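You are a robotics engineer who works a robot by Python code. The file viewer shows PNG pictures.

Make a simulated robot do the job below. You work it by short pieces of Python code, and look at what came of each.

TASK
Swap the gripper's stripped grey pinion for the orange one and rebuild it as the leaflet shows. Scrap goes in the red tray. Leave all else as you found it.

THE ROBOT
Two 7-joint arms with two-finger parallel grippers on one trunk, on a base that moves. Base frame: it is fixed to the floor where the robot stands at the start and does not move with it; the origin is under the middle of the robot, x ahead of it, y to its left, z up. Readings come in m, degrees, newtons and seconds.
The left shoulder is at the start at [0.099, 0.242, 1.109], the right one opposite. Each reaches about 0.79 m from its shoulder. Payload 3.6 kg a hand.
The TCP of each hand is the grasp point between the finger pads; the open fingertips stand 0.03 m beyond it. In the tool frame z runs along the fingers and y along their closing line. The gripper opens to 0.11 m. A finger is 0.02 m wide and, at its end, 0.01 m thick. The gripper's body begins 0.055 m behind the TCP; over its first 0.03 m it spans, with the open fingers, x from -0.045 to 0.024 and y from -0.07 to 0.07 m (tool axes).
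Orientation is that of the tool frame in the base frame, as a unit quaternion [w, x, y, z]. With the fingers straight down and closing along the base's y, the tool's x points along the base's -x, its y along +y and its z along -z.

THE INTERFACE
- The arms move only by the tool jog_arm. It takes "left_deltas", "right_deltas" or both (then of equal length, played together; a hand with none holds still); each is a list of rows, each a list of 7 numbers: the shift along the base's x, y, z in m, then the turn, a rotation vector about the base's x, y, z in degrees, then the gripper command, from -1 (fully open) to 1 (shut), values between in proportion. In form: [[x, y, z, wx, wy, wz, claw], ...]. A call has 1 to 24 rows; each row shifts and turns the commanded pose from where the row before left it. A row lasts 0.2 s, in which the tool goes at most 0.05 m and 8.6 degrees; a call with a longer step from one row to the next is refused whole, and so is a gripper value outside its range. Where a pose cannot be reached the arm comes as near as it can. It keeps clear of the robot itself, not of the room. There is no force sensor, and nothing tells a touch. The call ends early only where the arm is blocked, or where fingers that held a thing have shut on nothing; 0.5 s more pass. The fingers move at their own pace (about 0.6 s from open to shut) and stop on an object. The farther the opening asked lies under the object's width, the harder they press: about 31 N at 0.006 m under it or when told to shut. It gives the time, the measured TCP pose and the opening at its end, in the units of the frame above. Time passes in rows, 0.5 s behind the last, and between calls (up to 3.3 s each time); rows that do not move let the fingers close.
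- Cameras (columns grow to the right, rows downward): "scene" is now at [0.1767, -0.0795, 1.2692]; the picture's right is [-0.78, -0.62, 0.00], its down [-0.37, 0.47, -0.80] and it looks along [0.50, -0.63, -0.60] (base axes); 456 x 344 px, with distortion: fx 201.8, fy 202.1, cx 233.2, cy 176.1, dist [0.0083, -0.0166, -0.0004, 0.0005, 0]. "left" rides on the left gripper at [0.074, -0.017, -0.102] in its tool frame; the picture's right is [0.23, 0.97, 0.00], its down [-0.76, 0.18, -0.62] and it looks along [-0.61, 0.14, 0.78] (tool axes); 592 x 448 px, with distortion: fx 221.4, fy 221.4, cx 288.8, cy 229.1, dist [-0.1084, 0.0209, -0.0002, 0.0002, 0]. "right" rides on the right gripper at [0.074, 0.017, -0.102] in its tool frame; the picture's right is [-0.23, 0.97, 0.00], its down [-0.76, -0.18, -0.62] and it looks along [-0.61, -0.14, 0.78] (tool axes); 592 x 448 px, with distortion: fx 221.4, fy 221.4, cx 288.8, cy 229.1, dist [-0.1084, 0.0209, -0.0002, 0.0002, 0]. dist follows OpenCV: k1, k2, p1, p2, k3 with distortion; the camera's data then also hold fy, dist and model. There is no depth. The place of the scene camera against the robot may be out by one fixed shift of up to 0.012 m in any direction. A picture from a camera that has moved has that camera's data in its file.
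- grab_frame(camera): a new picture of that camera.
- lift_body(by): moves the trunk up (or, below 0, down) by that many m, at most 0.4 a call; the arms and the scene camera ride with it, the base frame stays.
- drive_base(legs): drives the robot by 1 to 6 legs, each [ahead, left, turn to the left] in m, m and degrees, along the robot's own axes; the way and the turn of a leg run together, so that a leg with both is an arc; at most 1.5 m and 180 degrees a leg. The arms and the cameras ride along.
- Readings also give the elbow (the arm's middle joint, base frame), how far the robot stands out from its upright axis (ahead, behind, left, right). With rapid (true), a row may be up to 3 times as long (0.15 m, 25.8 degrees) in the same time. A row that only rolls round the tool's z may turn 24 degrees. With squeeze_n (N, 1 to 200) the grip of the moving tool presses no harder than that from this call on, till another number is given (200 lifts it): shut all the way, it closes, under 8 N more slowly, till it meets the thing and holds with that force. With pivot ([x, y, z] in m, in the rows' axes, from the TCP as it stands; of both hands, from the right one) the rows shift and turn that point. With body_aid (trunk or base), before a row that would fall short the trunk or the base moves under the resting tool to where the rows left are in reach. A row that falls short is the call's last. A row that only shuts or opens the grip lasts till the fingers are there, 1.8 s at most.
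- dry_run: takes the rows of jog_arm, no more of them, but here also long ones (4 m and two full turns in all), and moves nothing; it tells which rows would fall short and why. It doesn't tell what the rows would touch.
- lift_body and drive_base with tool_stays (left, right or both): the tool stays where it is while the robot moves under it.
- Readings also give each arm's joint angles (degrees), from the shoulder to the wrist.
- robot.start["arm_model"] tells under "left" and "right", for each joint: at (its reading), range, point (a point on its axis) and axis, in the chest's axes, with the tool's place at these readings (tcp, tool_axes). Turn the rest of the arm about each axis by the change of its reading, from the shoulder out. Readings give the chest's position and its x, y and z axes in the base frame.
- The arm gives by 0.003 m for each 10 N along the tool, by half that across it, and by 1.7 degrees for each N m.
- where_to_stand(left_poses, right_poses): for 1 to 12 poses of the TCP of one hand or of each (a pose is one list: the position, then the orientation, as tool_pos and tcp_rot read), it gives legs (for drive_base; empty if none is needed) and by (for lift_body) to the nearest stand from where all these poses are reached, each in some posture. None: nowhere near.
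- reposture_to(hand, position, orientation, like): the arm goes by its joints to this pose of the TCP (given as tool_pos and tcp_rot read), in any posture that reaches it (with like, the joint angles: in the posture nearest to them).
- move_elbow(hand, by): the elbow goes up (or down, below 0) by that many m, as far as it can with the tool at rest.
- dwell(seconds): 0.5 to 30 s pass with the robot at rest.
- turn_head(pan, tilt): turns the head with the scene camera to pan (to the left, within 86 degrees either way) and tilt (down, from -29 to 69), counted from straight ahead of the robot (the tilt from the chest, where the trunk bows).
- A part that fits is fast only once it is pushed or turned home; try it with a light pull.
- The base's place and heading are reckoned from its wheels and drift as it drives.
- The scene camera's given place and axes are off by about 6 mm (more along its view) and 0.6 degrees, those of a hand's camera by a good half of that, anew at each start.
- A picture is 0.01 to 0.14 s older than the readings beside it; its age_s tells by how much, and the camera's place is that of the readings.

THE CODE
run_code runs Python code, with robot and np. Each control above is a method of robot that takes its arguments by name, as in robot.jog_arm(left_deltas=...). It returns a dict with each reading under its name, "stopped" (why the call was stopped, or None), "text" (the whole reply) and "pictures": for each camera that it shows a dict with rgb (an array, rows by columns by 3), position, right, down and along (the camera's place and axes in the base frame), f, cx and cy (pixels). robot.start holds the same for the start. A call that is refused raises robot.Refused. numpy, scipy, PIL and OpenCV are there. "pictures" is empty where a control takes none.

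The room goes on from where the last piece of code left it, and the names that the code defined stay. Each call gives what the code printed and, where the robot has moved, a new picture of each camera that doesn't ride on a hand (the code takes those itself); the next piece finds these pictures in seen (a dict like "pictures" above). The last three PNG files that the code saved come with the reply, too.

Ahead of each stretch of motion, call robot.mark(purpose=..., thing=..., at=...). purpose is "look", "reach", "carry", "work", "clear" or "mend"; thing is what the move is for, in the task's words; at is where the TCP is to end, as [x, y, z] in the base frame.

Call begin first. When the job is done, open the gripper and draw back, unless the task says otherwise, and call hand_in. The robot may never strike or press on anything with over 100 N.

Request:
begin()

```text
The code runs in /workdir/runs/start0.
time: 0.0
left_tool_pos: [0.4759, -0.0062, 1.0036]
left_tcp_rot: [0.0, -0.001, 1.0, 0.0]
left_width: 0.1099
left_joint angles: [115.6, 11.3, -90.2, 92.5, 139.2, -111.9, 117.9]
left_elbow: [0.4041, 0.2733, 1.177]
right_tool_pos: [0.2873, -0.378, 0.9911]
right_tcp_rot: [0.001, -0.001, 1.0, 0.0]
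right_width: 0.11
right_joint angles: [36.3, 131.6, -25.8, 143.8, -83.4, 74.1, -171.5]
right_elbow: [0.0466, -0.4828, 1.2996]
trunk travel left (down, up): [-0.226, 0.537]
robot x, y, heading: [-0.0014, -0.0022, 0.1]
stands out: [0.533, 0.27, 0.328, 0.562]
chest position: [0.0803, -0.0004, 1.1147]
chest axes: [[0.9751, 0.0, -0.2217], [0.0, 1.0, 0.0002], [0.2217, -0.0002, 0.9751]]
head pan, tilt: [-51.3, 36.5]
at 0 s; pictures: scene
```

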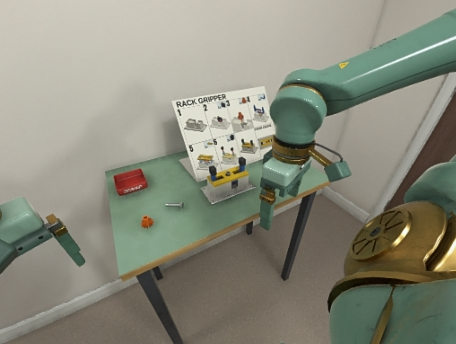

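```python
from PIL import Image
import cv2
print(robot.start.keys())
print({k:v for k,v in robot.start.items() if k not in('pictures','text')})
def save(p,name,scale=1,crop=None):
    im=Image.fromarray(p['rgb'])
    if crop: im=im.crop(crop)
    if scale!=1: im=im.resize((int(im.width*scale),int(im.height*scale)),Image.BICUBIC)
    im.save(name)
P={}
for c in ['scene','left','right']:
    r=robot.grab_frame(camera=c); P[c]=r['pictures'][c]
    print({k:v for k,v in P[c].items() if k!='rgb'})
save(P['scene'],'s.png',5,(90,70,340,290))
save(P['left'],'l.png',2);save(P['right'],'r.png',2)
```

```text
dict_keys(['stopped', 'text', 'time', 'left_tool_pos', 'left_tcp_rot', 'left_width', 'left_joint angles', 'left_elbow', 'right_tool_pos', 'right_tcp_rot', 'right_width', 'right_joint angles', 'right_elbow', 'trunk travel left (down, up)', 'robot x, y, heading', 'stands out', 'chest position', 'chest axes', 'head pan, tilt', 'pictures', 'arm_model'])
{'stopped': None, 'time': 0.0, 'left_tool_pos': [0.4759, -0.0062, 1.0036], 'left_tcp_rot': [0.0, -0.001, 1.0, 0.0], 'left_width': 0.1099, 'left_joint angles': [115.6, 11.3, -90.2, 92.5, 139.2, -111.9, 117.9], 'left_elbow': [0.4041, 0.2733, 1.177], 'right_tool_pos': [0.2873, -0.378, 0.9911], 'right_tcp_rot': [0.001, -0.001, 1.0, 0.0], 'right_width': 0.11, 'right_joint angles': [36.3, 131.6, -25.8, 143.8, -83.4, 74.1, -171.5], 'right_elbow': [0.0466, -0.4828, 1.2996], 'trunk travel left (down, up)': [-0.226, 0.537], 'robot x, y, heading': [-0.0014, -0.0022, 0.1], 'stands out': [0.533, 0.27, 0.328, 0.562], 'chest position': [0.0803, -0.0004, 1.1147], 'chest axes': [[0.9751, 0.0, -0.2217], [0.0, 1.0, 0.0002], [0.2217, -0.0002, 0.9751]], 'head pan, tilt': [-51.3, 36.5], 'arm_model': {'left': {'at': [115.63, 11.35, -90.25, 92.46, 139.21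, -111.95, 117.86], 'range': [[-66.0, 170.0], [-23.0, 147.0], [-147.0, 147.0], [2.0, 144.0], [-164.0, 164.0], [-164.0, 164.0], [-172.0, 172.0]], 'point': [[0.0194, 0.1739, 0.0001], [0.0194, 0.2419, 0.0001], [0.1021, 0.2603, 0.0399], [0.3004, 0.2747, 0.135], [0.3393, 0.1882, 0.1532], [0.367, -0.0053, 0.1656], [0.3792, -0.0053, 0.112]], 'axis': [[0.0, -1.0, 0.0002], [-0.433, 0.0002, 0.9014], [-0.8838, -0.1968, -0.4245], [0.4323, 0.0041, -0.9017], [-0.1411, 0.988, -0.0631], [-0.8578, 0.4041, 0.3177], [-0.2219, 0.0002, 0.9751]], 'slides': [False, False, False, False, False, False, False], 'tcp': [0.4091, -0.0053, -0.0197], 'tool_axes': [[-0.9751, -0.001, -0.2219], [-0.0009, 1.0, -0.0004], [0.2219, -0.0002, -0.9751]]}, 'right': {'at': [36.25, 131.56, -25.83, 143.81, -83.43, 74.07, -171.55], 'range': [[-66.0, 170.0], [-23.0, 147.0], [-147.0, 147.0], [2.0, 144.0], [-164.0, 164.0], [-164.0, 164.0], [-172.0, 172.0]], 'point': [[0.0194, -0.1735, 0.0002], [0.0194, -0.2415, 0.0002], [-0.0174, -0.3115, 0.0503], [-0.0763, -0.4834, 0.175], [0.0177, -0.4631, 0.1654], [0.186, -0.3783, 0.1121], [0.1982, -0.3783, 0.0585]], 'axis': [[0.0, -1.0, 0.0002], [-0.8061, -0.0001, -0.5917], [-0.3926, -0.7482, 0.5349], [-0.0473, 0.5973, 0.8006], [0.8592, 0.4332, -0.2724], [-0.0133, 0.8565, -0.516], [0.2216, 0.0, -0.9751]], 'slides': [False, False, False, False, False, False, False], 'tcp': [0.2281, -0.3783, -0.0732], 'tool_axes': [[-0.9751, 0.0, -0.2216], [0.0, 1.0, 0.0], [0.2216, 0.0, -0.9751]]}}}
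{'position': array([ 0.1767, -0.0795,  1.2692]), 'right': array([-7.808e-01, -6.248e-01,  3.000e-04]), 'down': array([-0.3723,  0.465 , -0.8032]), 'along': array([ 0.5017, -0.6273, -0.5957]), 'f': 201.8, 'cx': 233.2, 'cy': 176.1, 'fy': 202.1, 'dist': array([ 0.0083, -0.0166, -0.0004,  0.0005,  0.    ]), 'model': 'radial', 'age_s': 0.019}
{'position': array([ 0.4012, -0.0221,  1.1045]), 'right': array([-2.283e-01,  9.736e-01,  7.000e-04]), 'down': array([0.761 , 0.1779, 0.6239]), 'along': array([ 0.6072,  0.1429, -0.7815]), 'f': 221.4, 'cx': 288.8, 'cy': 229.1, 'fy': 221.4, 'dist': array([-0.1084,  0.0209, -0.0002,  0.0002,  0.    ]), 'model': 'radial', 'age_s': 0.027}
{'position': array([ 0.2129, -0.3612,  1.0917]), 'right': array([2.281e-01, 9.736e-01, 2.000e-04]), 'down': array([ 0.7614, -0.1785,  0.6232]), 'along': array([ 0.6068, -0.1421, -0.7821]), 'f': 221.4, 'cx': 288.8, 'cy': 229.1, 'fy': 221.4, 'dist': array([-0.1084,  0.0209, -0.0002,  0.0002,  0.    ]), 'model': 'radial', 'age_s': 0.041}
at 0 s; pictures: s.png, l.png, r.png
```

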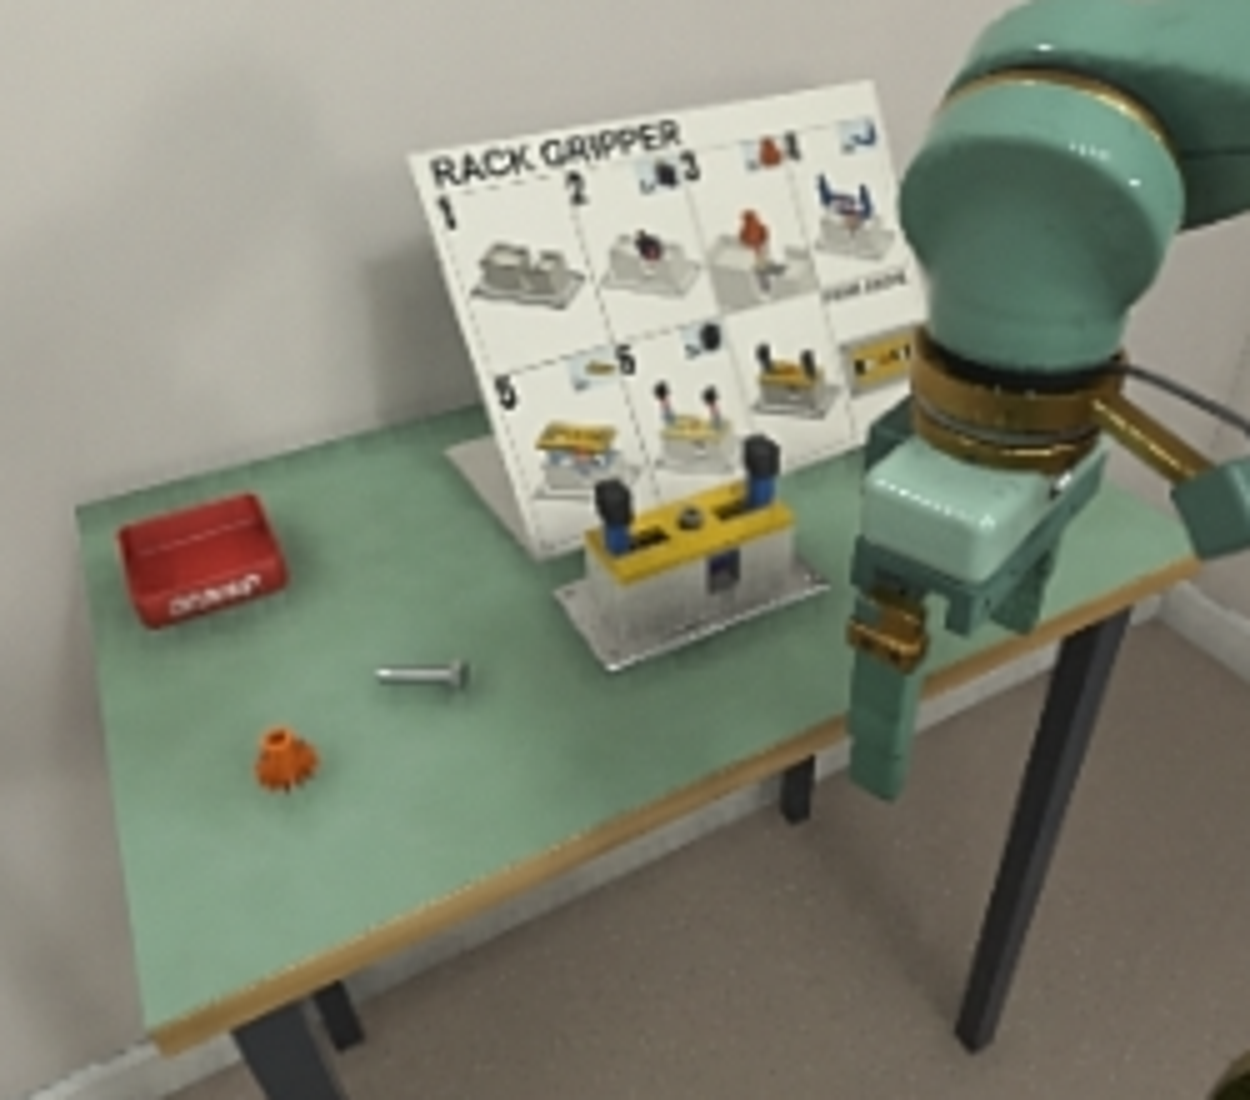

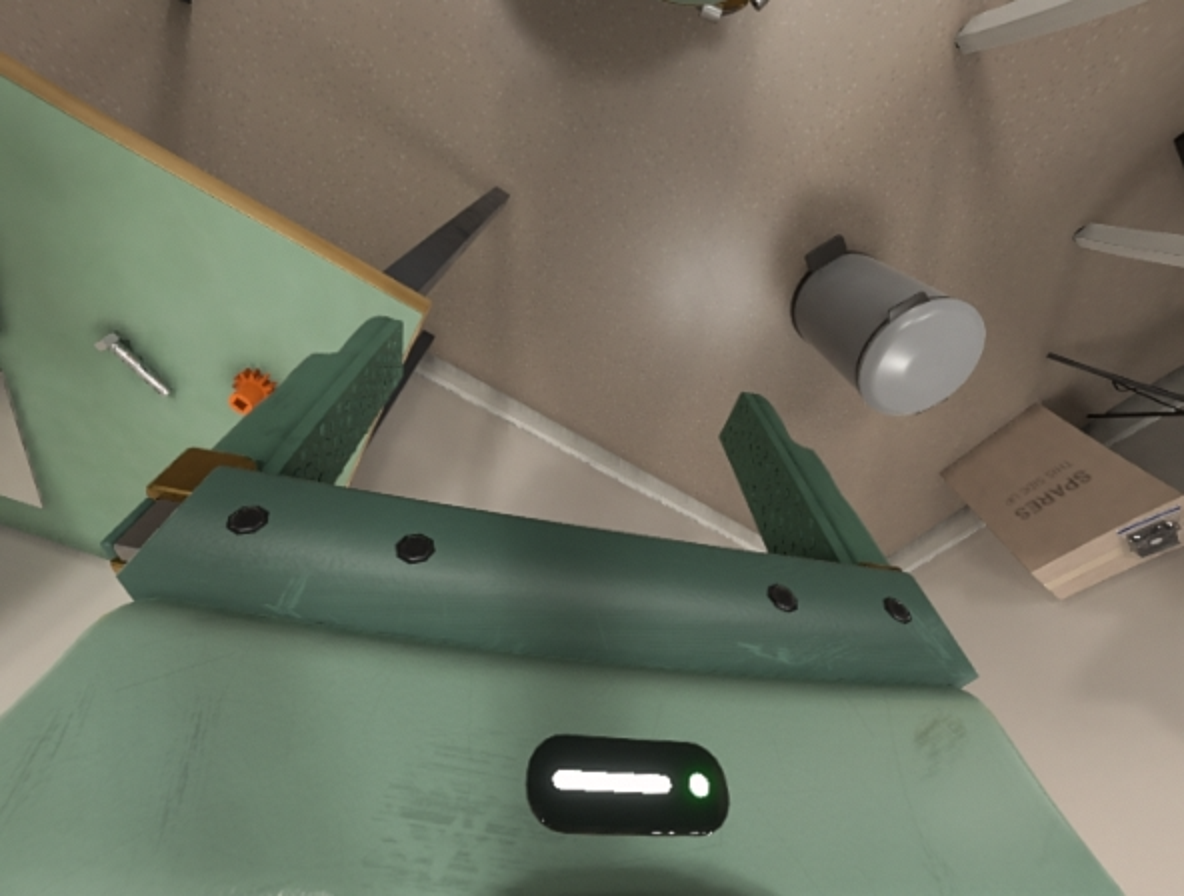

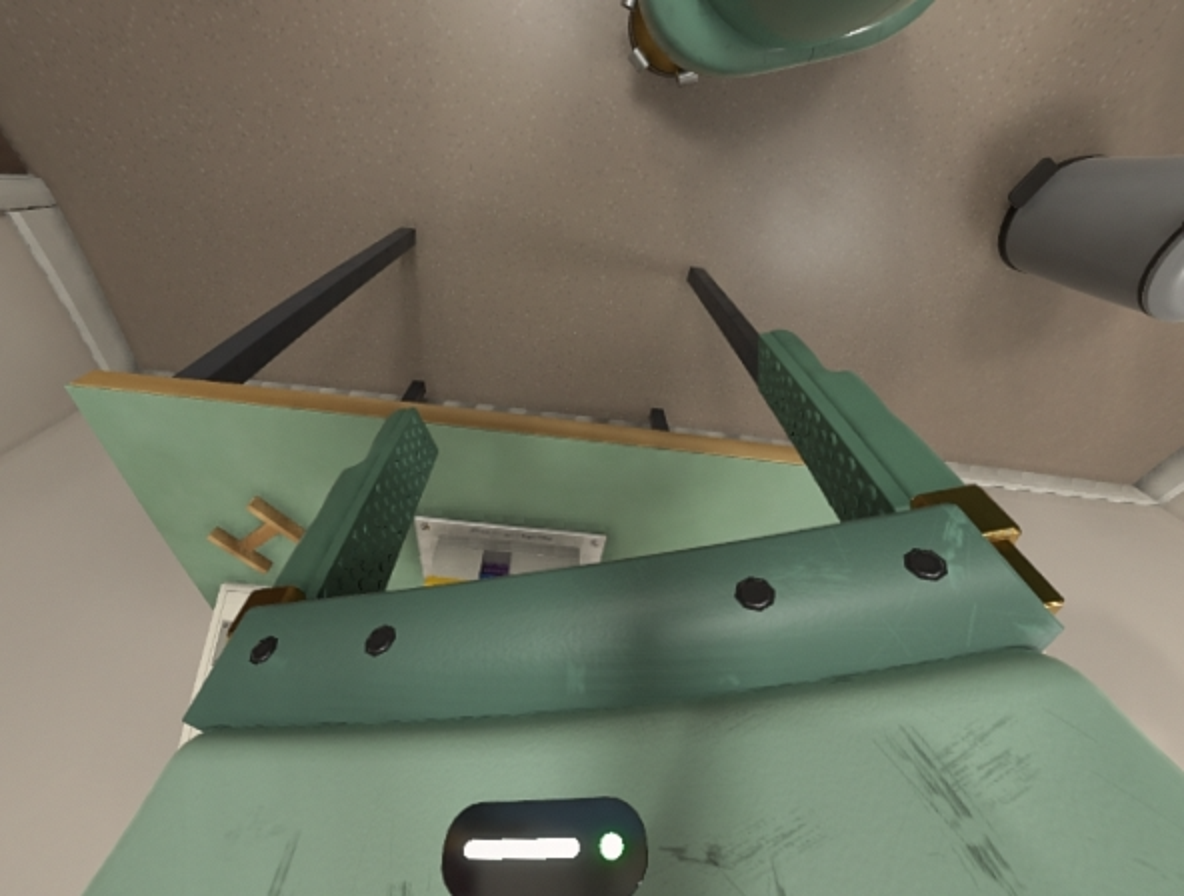

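```python
from scipy.spatial.transform import Rotation as Rot
np.set_printoptions(precision=4,suppress=True,linewidth=150)
def Kd(p): return np.array([[p['f'],0,p['cx']],[0,p.get('fy',p['f']),p['cy']],[0,0,1.]]),np.array(p['dist'],float)
def Rc(p): return np.array([p['right'],p['down'],p['along']],float).T
def ray(p,u,v):
    K,d=Kd(p)
    xy=cv2.undistortPointsIter(np.array([[[u,v]]],float),K,d,None,None,(cv2.TERM_CRITERIA_COUNT|cv2.TERM_CRITERIA_EPS,100,1e-9))[0,0]
    r=Rc(p)@np.array([xy[0],xy[1],1.]); return np.array(p['position'],float),r/np.linalg.norm(r)
def onz(p,u,v,z):
    o,r=ray(p,u,v); return o+r*(z-o[2])/r[2]
def proj(p,X):
    X=np.atleast_2d(np.array(X,float)); K,d=Kd(p)
    Y=(X-np.array(p['position']))@Rc(p)
    return cv2.projectPoints(Y,np.zeros(3),np.zeros(3),K,d)[0][:,0]
def tri(obs):
    A=np.zeros((3,3));b=np.zeros(3);rs=[]
    for p,u,v in obs:
        o,r=ray(p,u,v);M=np.eye(3)-np.outer(r,r);A+=M;b+=M@o;rs.append((o,M))
    X=np.linalg.solve(A,b); return X,[round(float(np.linalg.norm(M@(X-o))),4) for o,M in rs]
def S(x,y): return (90+(x+.5)/5-.5,70+(y+.5)/5-.5)
def H(x,y): return ((x+.5)/2-.5,(y+.5)/2-.5)
s,l,r=P['scene'],P['left'],P['right']
print('pinion top',tri([(s,*S(279,738)),(l,*H(241,403))]))
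print('bolt tip',tri([(s,*S(378,676)),(l,*H(169,392))]))
print('bolt head',tri([(s,*S(460,675)),(l,*H(108,342))]))
print('table corner',tri([(s,*S(150,1030)),(l,*H(424,314))]))
print('plate corner',tri([(s,*S(612,668)),(r,*H(607,535))]))
print('plate corner2',tri([(s,*S(830,585)),(r,*H(415,517))]))
for z in (0.72,0.75,0.78):
    print(z,[onz(s,*S(*q),z) for q in [(150,1030),(77,508),(1200,555)]],onz(r,*H(67,386),z))
```

```text
pinion top (array([ 0.6121, -0.228 ,  0.8387]), [0.0009, 0.0009])
bolt tip (array([ 0.6281, -0.3019,  0.8208]), [0.0013, 0.0013])
bolt head (array([ 0.5893, -0.3348,  0.822 ]), [0.0026, 0.0026])
table corner (array([ 0.5316, -0.1012,  0.8057]), [0.0006, 0.0006])
plate corner (array([ 0.5263, -0.4063,  0.81  ]), [0.001, 0.001])
plate corner2 (array([ 0.4738, -0.5833,  0.7953]), [0.003, 0.003])
0.72 [array([ 0.5966, -0.1047,  0.72  ]), array([ 1.1358, -0.3095,  0.72  ]), array([ 0.2851, -0.8985,  0.72  ])] [ 0.2799 -0.9385  0.72  ]
0.75 [array([ 0.5736, -0.1033,  0.75  ]), array([ 1.0834, -0.2969,  0.75  ]), array([ 0.2791, -0.8538,  0.75  ])] [ 0.2745 -0.8919  0.75  ]
0.78 [array([ 0.5507, -0.1019,  0.78  ]), array([ 1.031 , -0.2844,  0.78  ]), array([ 0.2732, -0.809 ,  0.78  ])] [ 0.2691 -0.8453  0.78  ]
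at 0 s; pictures: none, as the robot has not moved
```

```python
save(P['scene'],'s.png',10,(165,80,290,210))
zt=0.807
for n,q in dict(fl=(150,1030),bl=(77,508),fr=(1200,555),tray1=(145,627),tray2=(287,588),leafL=(540,560),leafBack=(447,452),pl1=(556,596),pl2=(612,668),pl3=(830,585)).items(): print(n,onz(s,*S(*q),zt))
for n,q in dict(fr=(67,386),e=(800,463),H=(258,535),pl2=(607,535),pl3=(415,517),leafR=(222,585)).items(): print(n,onz(r,*H(*q),zt))
for n,q in dict(leg=(410,235),leg2=(697,272),bin=(1030,190),base=(690,80)).items(): print(n,onz(r,*H(*q),0))
```

```text
fl [ 0.5301 -0.1007  0.807 ]
bl [ 0.9839 -0.2731  0.807 ]
fr [ 0.2679 -0.7688  0.807 ]
tray1 [ 0.8036 -0.2372  0.807 ]
tray2 [ 0.7651 -0.3214  0.807 ]
leafL [ 0.6476 -0.457   0.807 ]
leafBack [ 0.8207 -0.511   0.807 ]
pl1 [ 0.6085 -0.4355  0.807 ]
pl2 [ 0.5274 -0.4076  0.807 ]
pl3 [ 0.4636 -0.5671  0.807 ]
fr [ 0.2642 -0.8034  0.807 ]
e [ 0.4815 -0.23    0.807 ]
H [ 0.4563 -0.7549  0.807 ]
pl2 [ 0.531  -0.4073  0.807 ]
pl3 [ 0.4669 -0.5775  0.807 ]
leafR [ 0.5237 -0.8669  0.807 ]
leg [ 0.3252 -0.7879  0.    ]
leg2 [ 0.5656 -0.1497  0.    ]
bin [0.5219 0.6462 0.    ]
base [ 0.1804 -0.1269  0.    ]
at 0 s; pictures: s.png
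```

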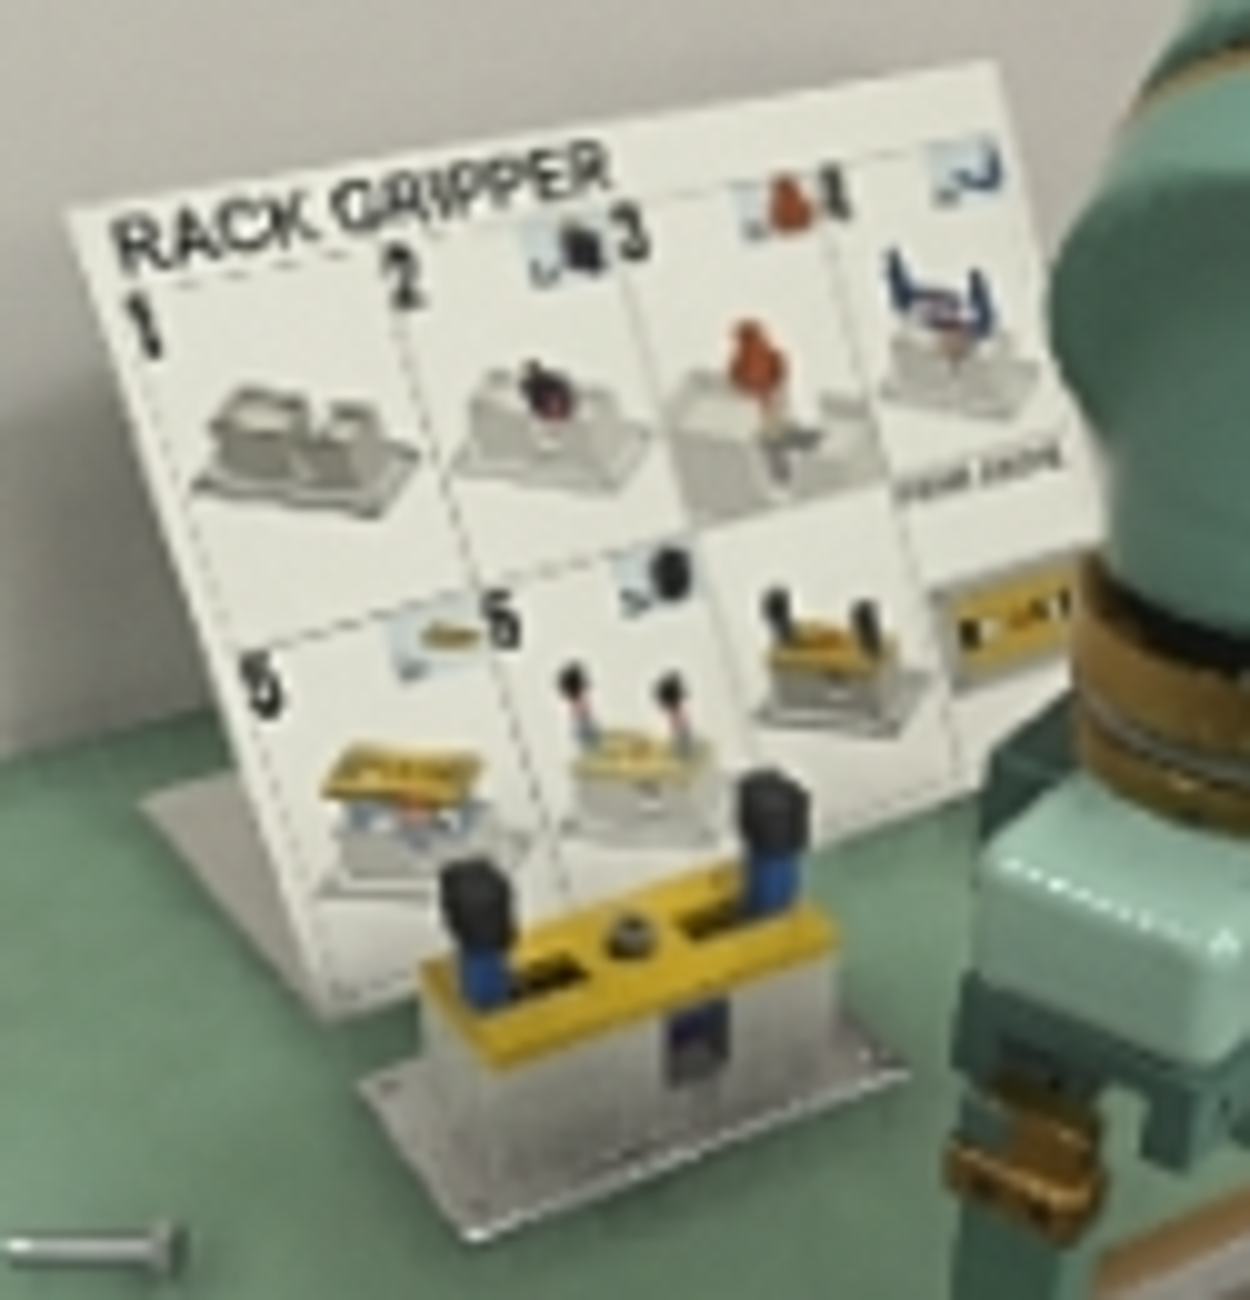

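```python
from scipy.optimize import least_squares
AM=robot.start['arm_model']
def fk(h,q,allp=False):
    m=AM[h];R=np.eye(3);t=np.zeros(3);pts=[]
    for i in range(7):
        a=np.array(m['axis'][i]);a=a/np.linalg.norm(a);p=np.array(m['point'][i])
        pts.append(R@p+t)
        Ri=Rot.from_rotvec(a*np.radians(q[i]-m['at'][i])).as_matrix()
        t=R@(p-Ri@p)+t;R=R@Ri
    o=(R@np.array(m['tcp'])+t,R@np.array(m['tool_axes']).T)
    return o+(np.array(pts),) if allp else o
st=robot.start
CP=np.array(st['chest position']);CA=np.array(st['chest axes']).T
for h in('left','right'):
    p,R=fk(h,AM[h]['at']);print(CP+CA@p,(CA@R).round(2).tolist())
R0=np.diag([-1.,1,-1])
def Rz(a): return Rot.from_euler('z',a,degrees=True).as_matrix()
def Ry(a): return Rot.from_euler('y',a,degrees=True).as_matrix()
def Rx(a): return Rot.from_euler('x',a,degrees=True).as_matrix()
def ik(h,pos,R,q0,w=1e-5):
    lo,hi=np.array(AM[h]['range']).T
    def f(q):
        p,Rr=fk(h,q)
        return np.r_[CP+CA@p-pos,0.2*Rot.from_matrix(CA@Rr@R.T).as_rotvec(),w*(q-q0)]
    s=least_squares(f,np.clip(q0,lo+.01,hi-.01),bounds=(lo,hi));return s.x,np.linalg.norm(s.fun[:6])
for h,pts in (('left',[(0.48,0.0,0.88),(0.48,-0.06,0.86),(0.45,0.22,0.84),(0.66,0.23,0.86),(0.38,0.08,0.84)]),('right',[(0.48,-0.12,0.88),(0.48,-0.06,0.88),(0.40,-0.22,0.84)])):
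    for yaw in (-90,0,90):
        for pos in pts:
            q=np.array(AM[h]['at']);p0=np.array(st[h+'_tool_pos'])
            for t in np.linspace(0.2,1,5): q,e=ik(h,p0+(np.array(pos)-p0)*t,Rz(yaw*t)@R0,q)
            print(h,yaw,pos,q.round(0),round(e,4))
print(onz(r,*H(135,370),0),onz(r,*H(50,180),0))
```

```text
[ 0.4748 -0.0057  1.0048] [[-1.0, -0.0, 0.0], [-0.0, 1.0, -0.0], [-0.0, 0.0, -1.0]]
[ 0.2865 -0.3787  0.9927] [[-1.0, 0.0, -0.0], [0.0, 1.0, 0.0], [0.0, 0.0, -1.0]]
left -90 (0.48, 0.0, 0.88) [  85.   11.  -76.   94.  118. -126.   34.] 0.0
left -90 (0.48, -0.06, 0.86) [  85.    1.  -79.   83.  112. -121.   31.] 0.0
left -90 (0.45, 0.22, 0.84) [  74.   51.  -71.  118.  112. -117.   13.] 0.0
left -90 (0.66, 0.23, 0.86) [  87.   22.  -66.   52.  106. -116.  -25.] 0.0
left -90 (0.38, 0.08, 0.84) [  79.   29.  -82.  124.  112. -121.   44.] 0.0
left 0 (0.48, 0.0, 0.88) [ 100.   12.  -94.   94.  119. -103.  114.] 0.0
left 0 (0.48, -0.06, 0.86) [  98.    1.  -95.   83.  117. -102.  113.] 0.0
left 0 (0.45, 0.22, 0.84) [  92.   52.  -92.  118.  110. -101.   97.] 0.0
left 0 (0.66, 0.23, 0.86) [  94.   24.  -84.   52.  115. -105.   62.] 0.0
left 0 (0.38, 0.08, 0.84) [  96.   29.  -99.  124.  109. -100.  127.] 0.0
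left 90 (0.48, 0.0, 0.88) [ 134.   -4. -137.   94.  145.  -55.  172.] 0.0
left 90 (0.48, -0.06, 0.86) [ 130.  -15. -137.   83.  151.  -56.  172.] 0.0
left 90 (0.45, 0.22, 0.84) [ 133.   35. -145.  118.  113.  -55.  172.] 0.0
left 90 (0.66, 0.23, 0.86) [ 102.   23. -103.   52.  126.  -95.  147.] 0.0
left 90 (0.38, 0.08, 0.84) [ 142.   -2. -147.  120.  134.  -32.  172.] 0.0187
right -90 (0.48, -0.12, 0.88) [ -66.  147.   69.  110. -111.   85.  -40.] 0.0089
right -90 (0.48, -0.06, 0.88) [ -66.  147.   70.  113. -109.   77.  -33.] 0.0496
right -90 (0.4, -0.22, 0.84) [ -44.  144.   31.  129. -104.   53.  -25.] 0.0
right 0 (0.48, -0.12, 0.88) [ -66.  147.   69.  110. -111.   85. -130.] 0.0089
right 0 (0.48, -0.06, 0.88) [ -66.  147.   70.  113. -109.   77. -123.] 0.0496
right 0 (0.4, -0.22, 0.84) [ -42.  146.   28.  129. -101.   49. -114.] 0.0
right 90 (0.48, -0.12, 0.88) [ -50.  147.   45.  129. -125.   51. -172.] 0.0842
right 90 (0.48, -0.06, 0.88) [ -59.  147.   57.  127. -128.   58. -172.] 0.0967
right 90 (0.4, -0.22, 0.84) [ -40.  147.   21.  138. -129.   41. -172.] 0.0416
[ 0.4272 -1.7734  0.    ] [-0.0224 -1.5627  0.    ]
at 0 s; pictures: none, as the robot has not moved
```

```python
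th=np.radians(-20.7);n=np.array([np.cos(th),np.sin(th)]);lt=np.array([-np.sin(th),np.cos(th)])
d=0.205*n-0.255*lt
v=Rz(20.7/2)[:2,:2]@d*(th/2)/np.sin(th/2);print(d,v)
end=d+Rz(-20.7)[:2,:2]@np.array([0.476,-0.006])
robot.mark(purpose='reach',thing='gripper',at=[float(end[0]),float(end[1]),1.004])
o=robot.drive_base(legs=[[float(v[0]),float(v[1]),-20.8]]);print(o['text'])
o=robot.turn_head(pan=-10,tilt=38);print(o['text'])
def grab(*cs):
    return [robot.grab_frame(camera=c)['pictures'][c] for c in cs]
s1,l1,r1=grab('scene','left','right')
save(s1,'s.png',3);save(l1,'l.png',2);save(r1,'r.png',2)
```

```text
[ 0.1016 -0.311 ] [ 0.1567 -0.2893]
time: 2.8
left_tool_pos: [0.5501, -0.486, 1.0036]
left_tcp_rot: [-0.001, 0.181, 0.983, 0.0]
left_width: 0.1099
left_joint angles: [115.7, 11.3, -90.2, 92.4, 139.3, -112.0, 117.8]
left_elbow: [0.5815, -0.1975, 1.1772]
right_tool_pos: [0.242, -0.7681, 0.9901]
right_tcp_rot: [-0.001, 0.18, 0.984, 0.001]
right_width: 0.11
right_joint angles: [36.2, 131.5, -25.9, 143.8, -83.4, 74.1, -171.6]
right_elbow: [-0.0245, -0.7814, 1.3006]
trunk travel left (down, up): [-0.226, 0.537]
robot x, y, heading: [0.1097, -0.3099, -20.5]
stands out: [0.533, 0.294, 0.327, 0.562]
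chest position: [0.1827, -0.3397, 1.1135]
chest axes: [[0.9115, -0.3463, -0.2219], [0.3553, 0.9347, 0.0006], [0.2072, -0.0794, 0.9751]]
head pan, tilt: [-51.3, 36.5]
time: 4.3
left_tool_pos: [0.5495, -0.4857, 1.0036]
left_tcp_rot: [-0.001, 0.18, 0.984, -0.001]
left_width: 0.1099
left_joint angles: [115.7, 11.3, -90.3, 92.4, 139.3, -112.0, 117.8]
left_elbow: [0.5797, -0.1972, 1.1787]
right_tool_pos: [0.2404, -0.7664, 0.9906]
right_tcp_rot: [-0.001, 0.18, 0.984, 0.0]
right_width: 0.11
right_joint angles: [36.2, 131.6, -25.9, 143.8, -83.4, 74.1, -171.6]
right_elbow: [-0.0243, -0.7771, 1.3025]
trunk travel left (down, up): [-0.226, 0.537]
robot x, y, heading: [0.1096, -0.3096, -20.5]
stands out: [0.533, 0.294, 0.328, 0.562]
chest position: [0.1828, -0.3393, 1.1124]
chest axes: [[0.9116, -0.3462, -0.2217], [0.3551, 0.9348, 0.0002], [0.2072, -0.0789, 0.9751]]
head pan, tilt: [-10.1, 38.0]
at 4 s; pictures: scene, s.png, l.png, r.png
```

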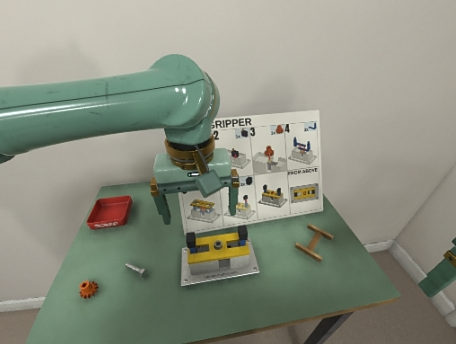

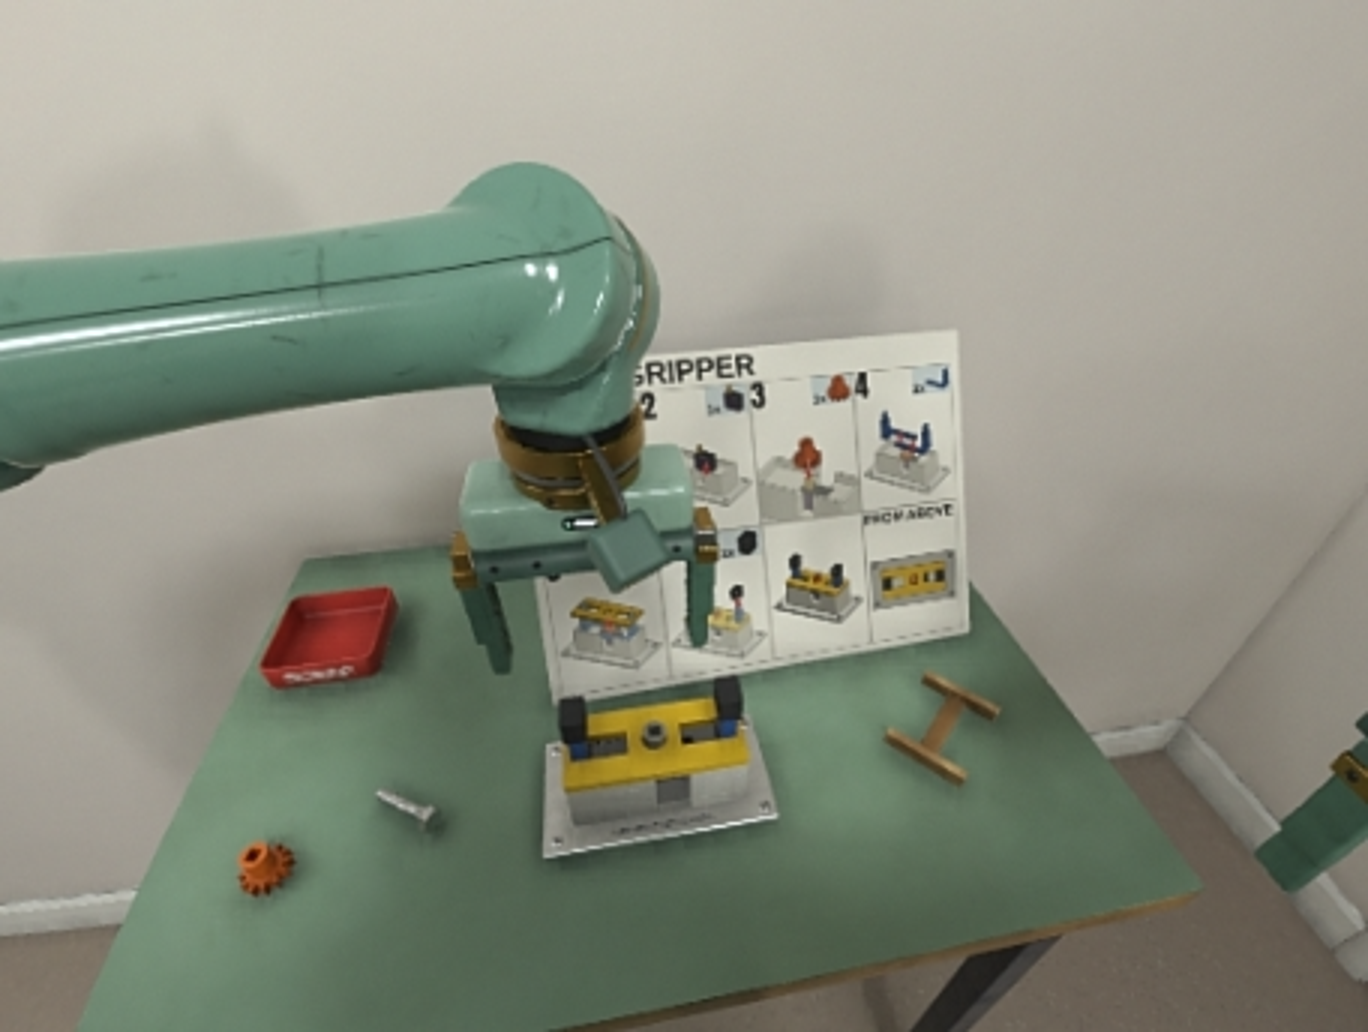

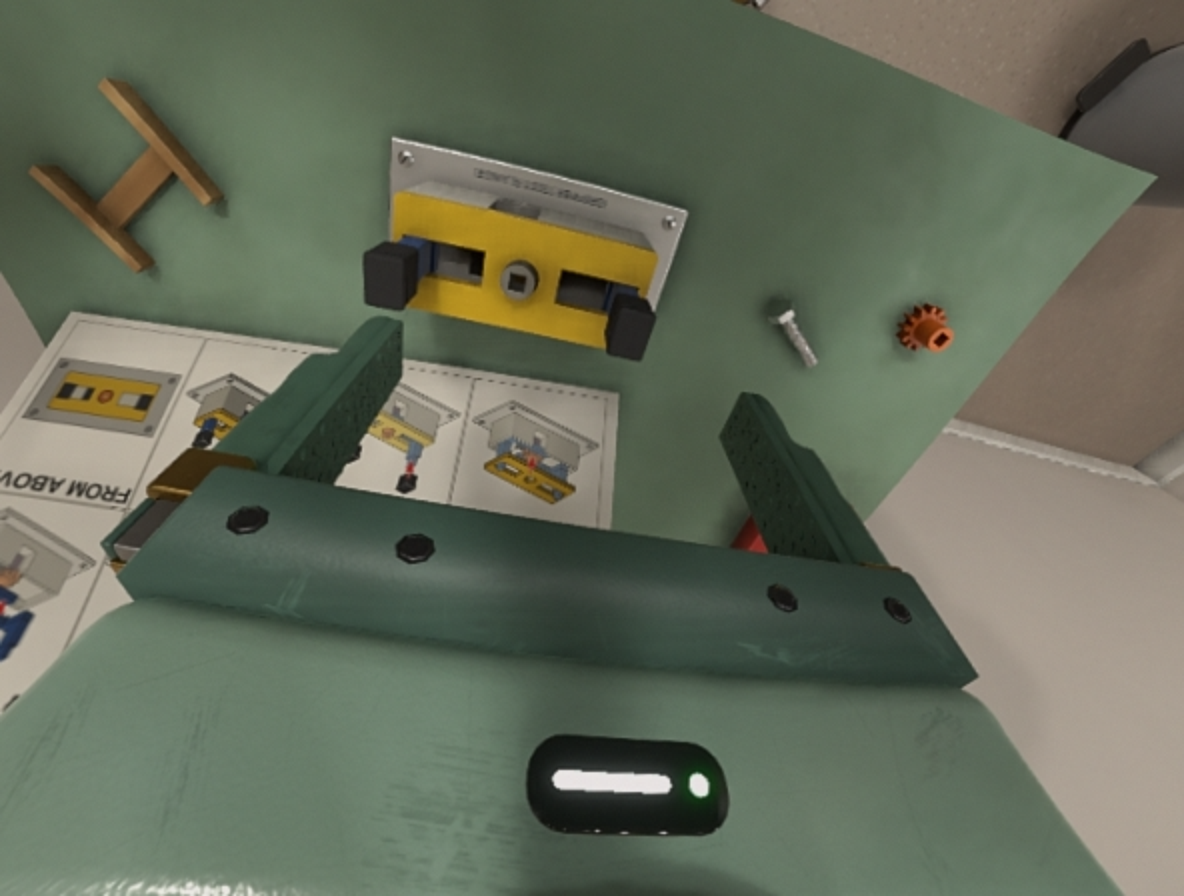

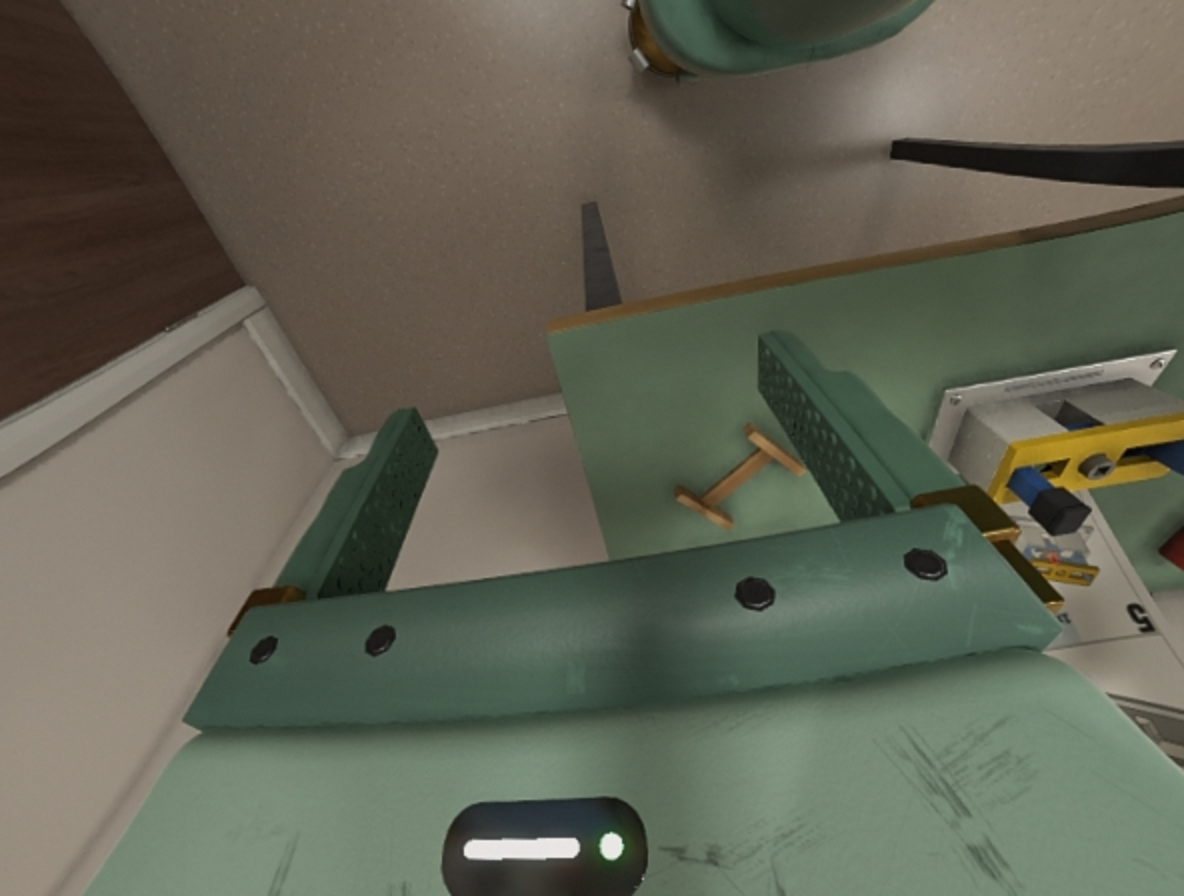

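```python
def avg(c,n=4):
    ps=[grab(c)[0] for _ in range(n)]
    p=dict(ps[-1]);p['rgb']=np.mean([q['rgb'].astype(float) for q in ps],0).round().astype(np.uint8);return p
s1,l1,r1=avg('scene'),avg('left'),avg('right')
def zoom(p,box,sc,name=None,rot=False,gam=1):
    im=Image.fromarray((255*(p['rgb']/255.)**gam).astype(np.uint8)).crop(box)
    im=im.resize((im.width*sc,im.height*sc),Image.LANCZOS)
    if rot: im=im.rotate(180)
    if name: im.save(name)
    return im
zoom(s1,(220,110,330,220),11,'a.png')
zoom(l1,(170,60,350,190),7,'b.png',gam=0.7)
zoom(l1,(0,160,310,340),5,'c.png',rot=True)
```

```text
at 4 s; pictures: a.png, b.png, c.png
```

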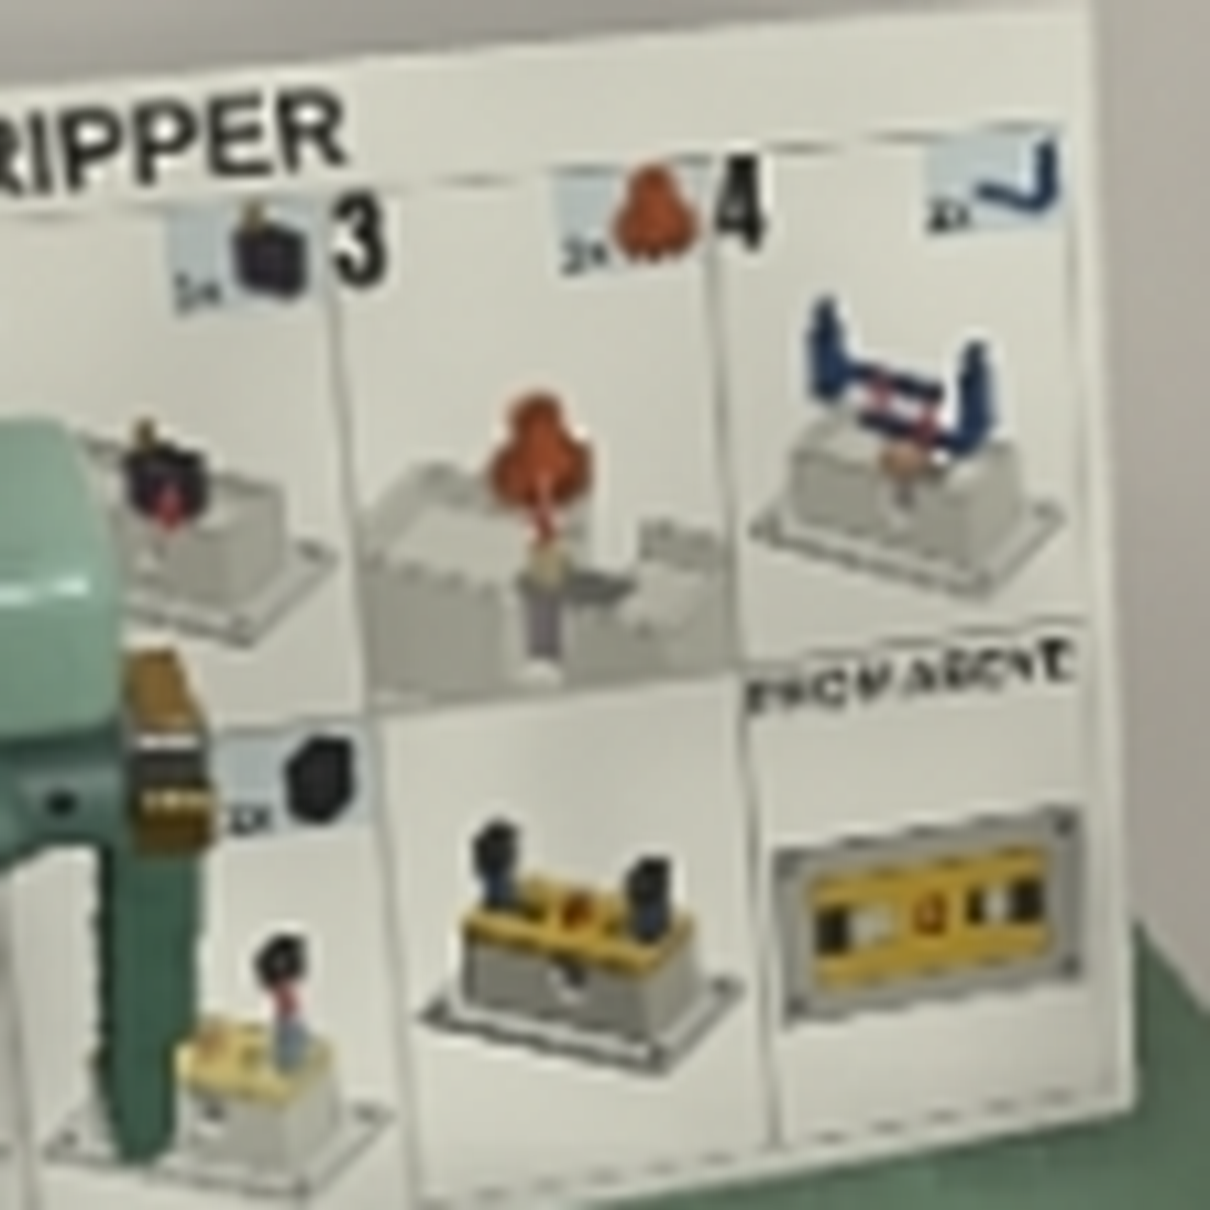

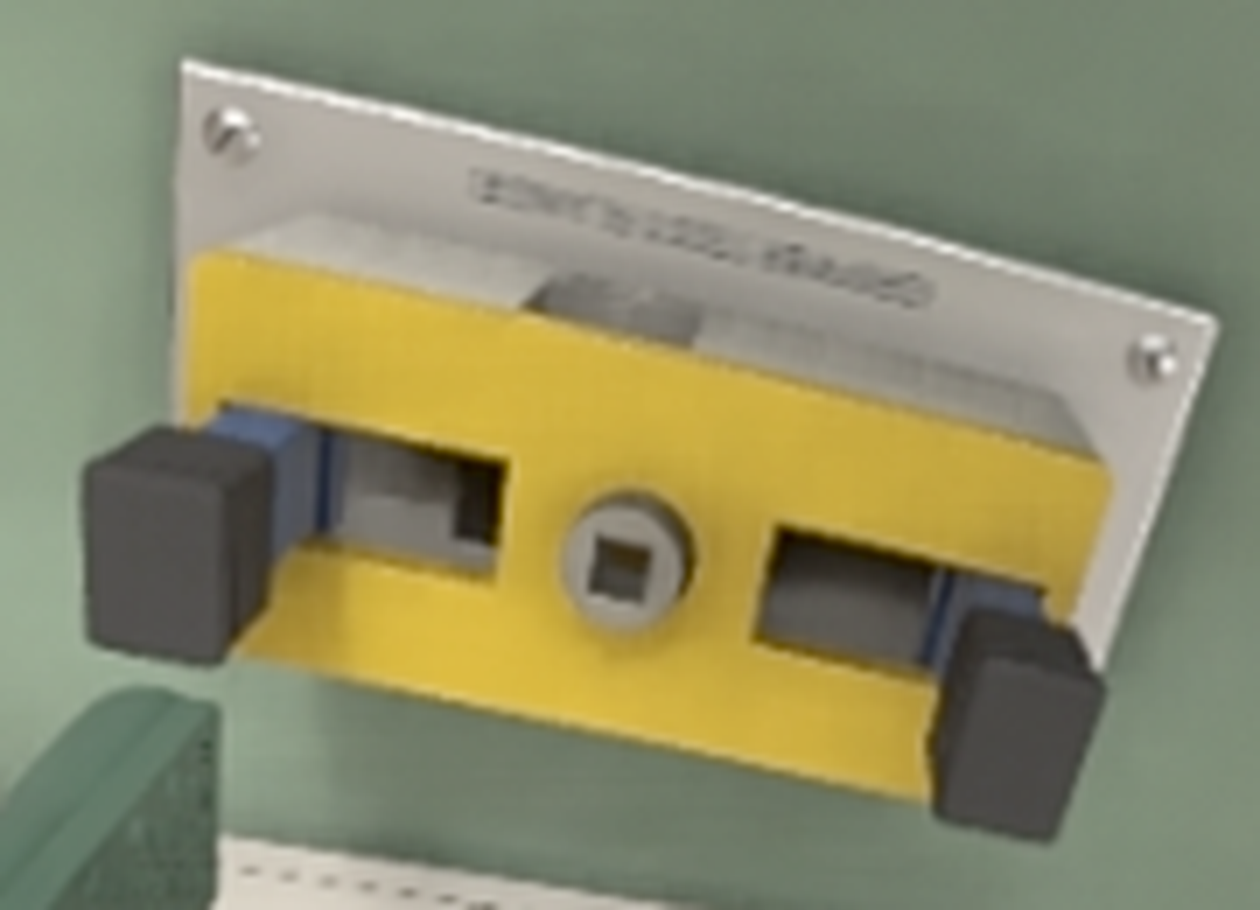

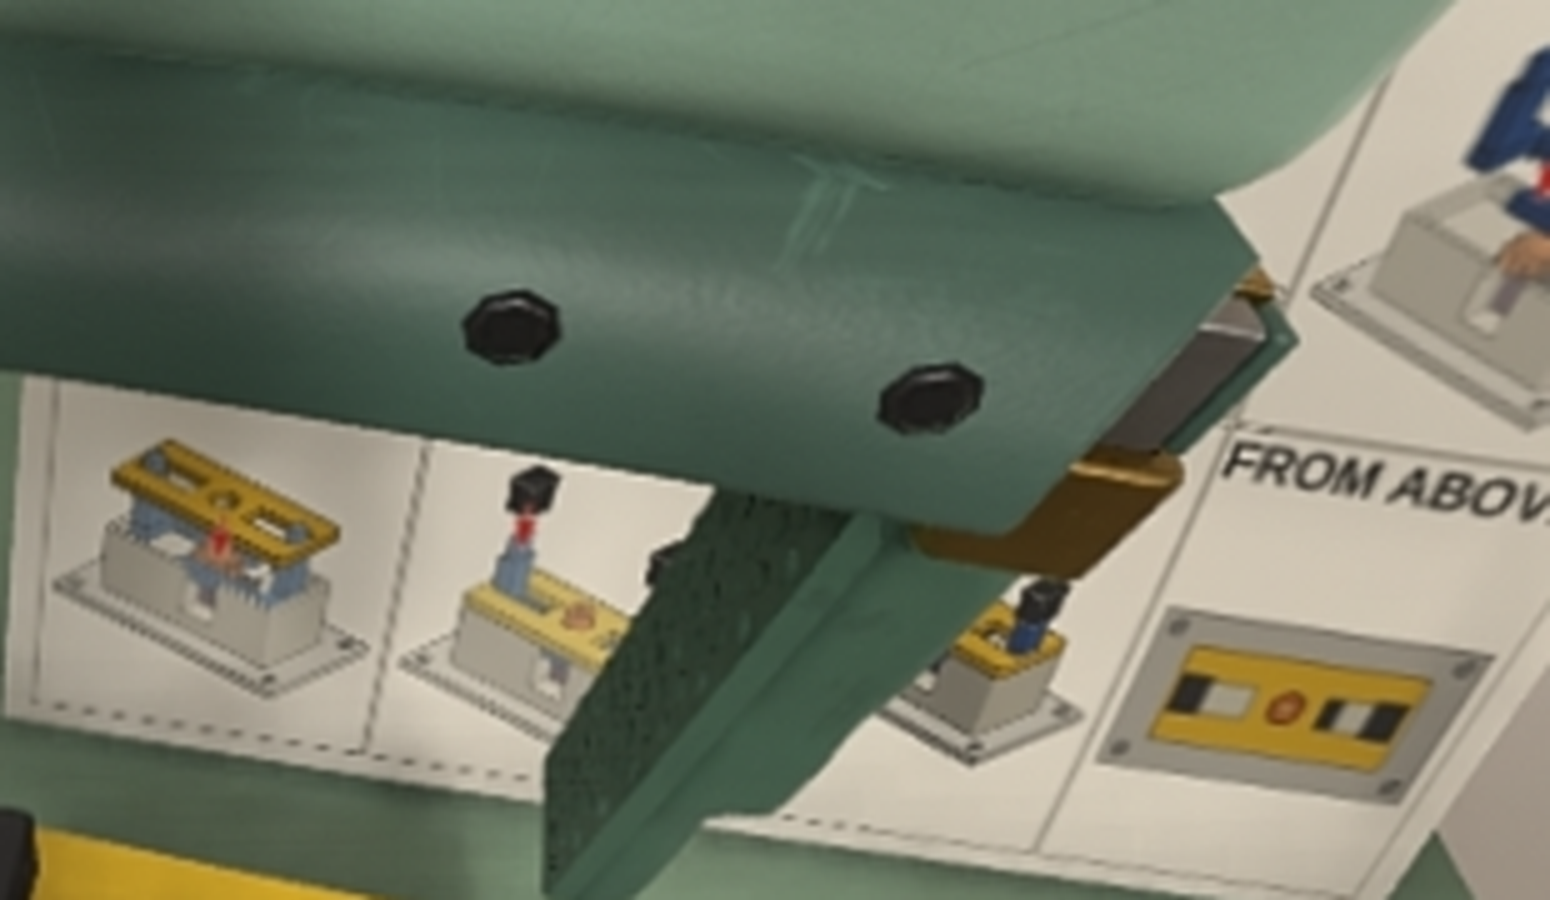

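```python
zoom(s1,(175,215,265,295),14,'a.png',gam=0.7)
zoom(r1,(460,165,592,285),9,'b.png',gam=0.7)
zoom(l1,(435,140,490,190),18,'c.png',gam=0.7)
for p in (s1,l1,r1): print({k:v for k,v in p.items() if k!='rgb'})
```

```text
{'position': array([ 0.2993, -0.4033,  1.2666]), 'right': array([-0.5135, -0.8581, -0.0001]), 'down': array([-0.5288,  0.3165, -0.7875]), 'along': array([ 0.6758, -0.4044, -0.6163]), 'f': 201.8, 'cx': 233.2, 'cy': 176.1, 'fy': 202.1, 'dist': array([ 0.0083, -0.0166, -0.0004,  0.0005,  0.    ]), 'model': 'radial', 'age_s': 0.039}
{'position': array([ 0.475 , -0.4761,  1.1048]), 'right': array([ 0.1344,  0.9909, -0.0001]), 'down': array([ 0.7759, -0.1051,  0.6222]), 'along': array([ 0.6164, -0.0837, -0.7829]), 'f': 221.4, 'cx': 288.8, 'cy': 229.1, 'fy': 221.4, 'dist': array([-0.1084,  0.0209, -0.0002,  0.0002,  0.    ]), 'model': 'radial', 'age_s': 0.046}
{'position': array([ 0.178 , -0.7248,  1.0916]), 'right': array([0.5572, 0.8304, 0.0019]), 'down': array([ 0.6489, -0.4369,  0.6229]), 'along': array([ 0.5181, -0.3459, -0.7823]), 'f': 221.4, 'cx': 288.8, 'cy': 229.1, 'fy': 221.4, 'dist': array([-0.1084,  0.0209, -0.0002,  0.0002,  0.    ]), 'model': 'radial', 'age_s': 0.027}
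at 4 s; pictures: a.png, b.png, c.png
```

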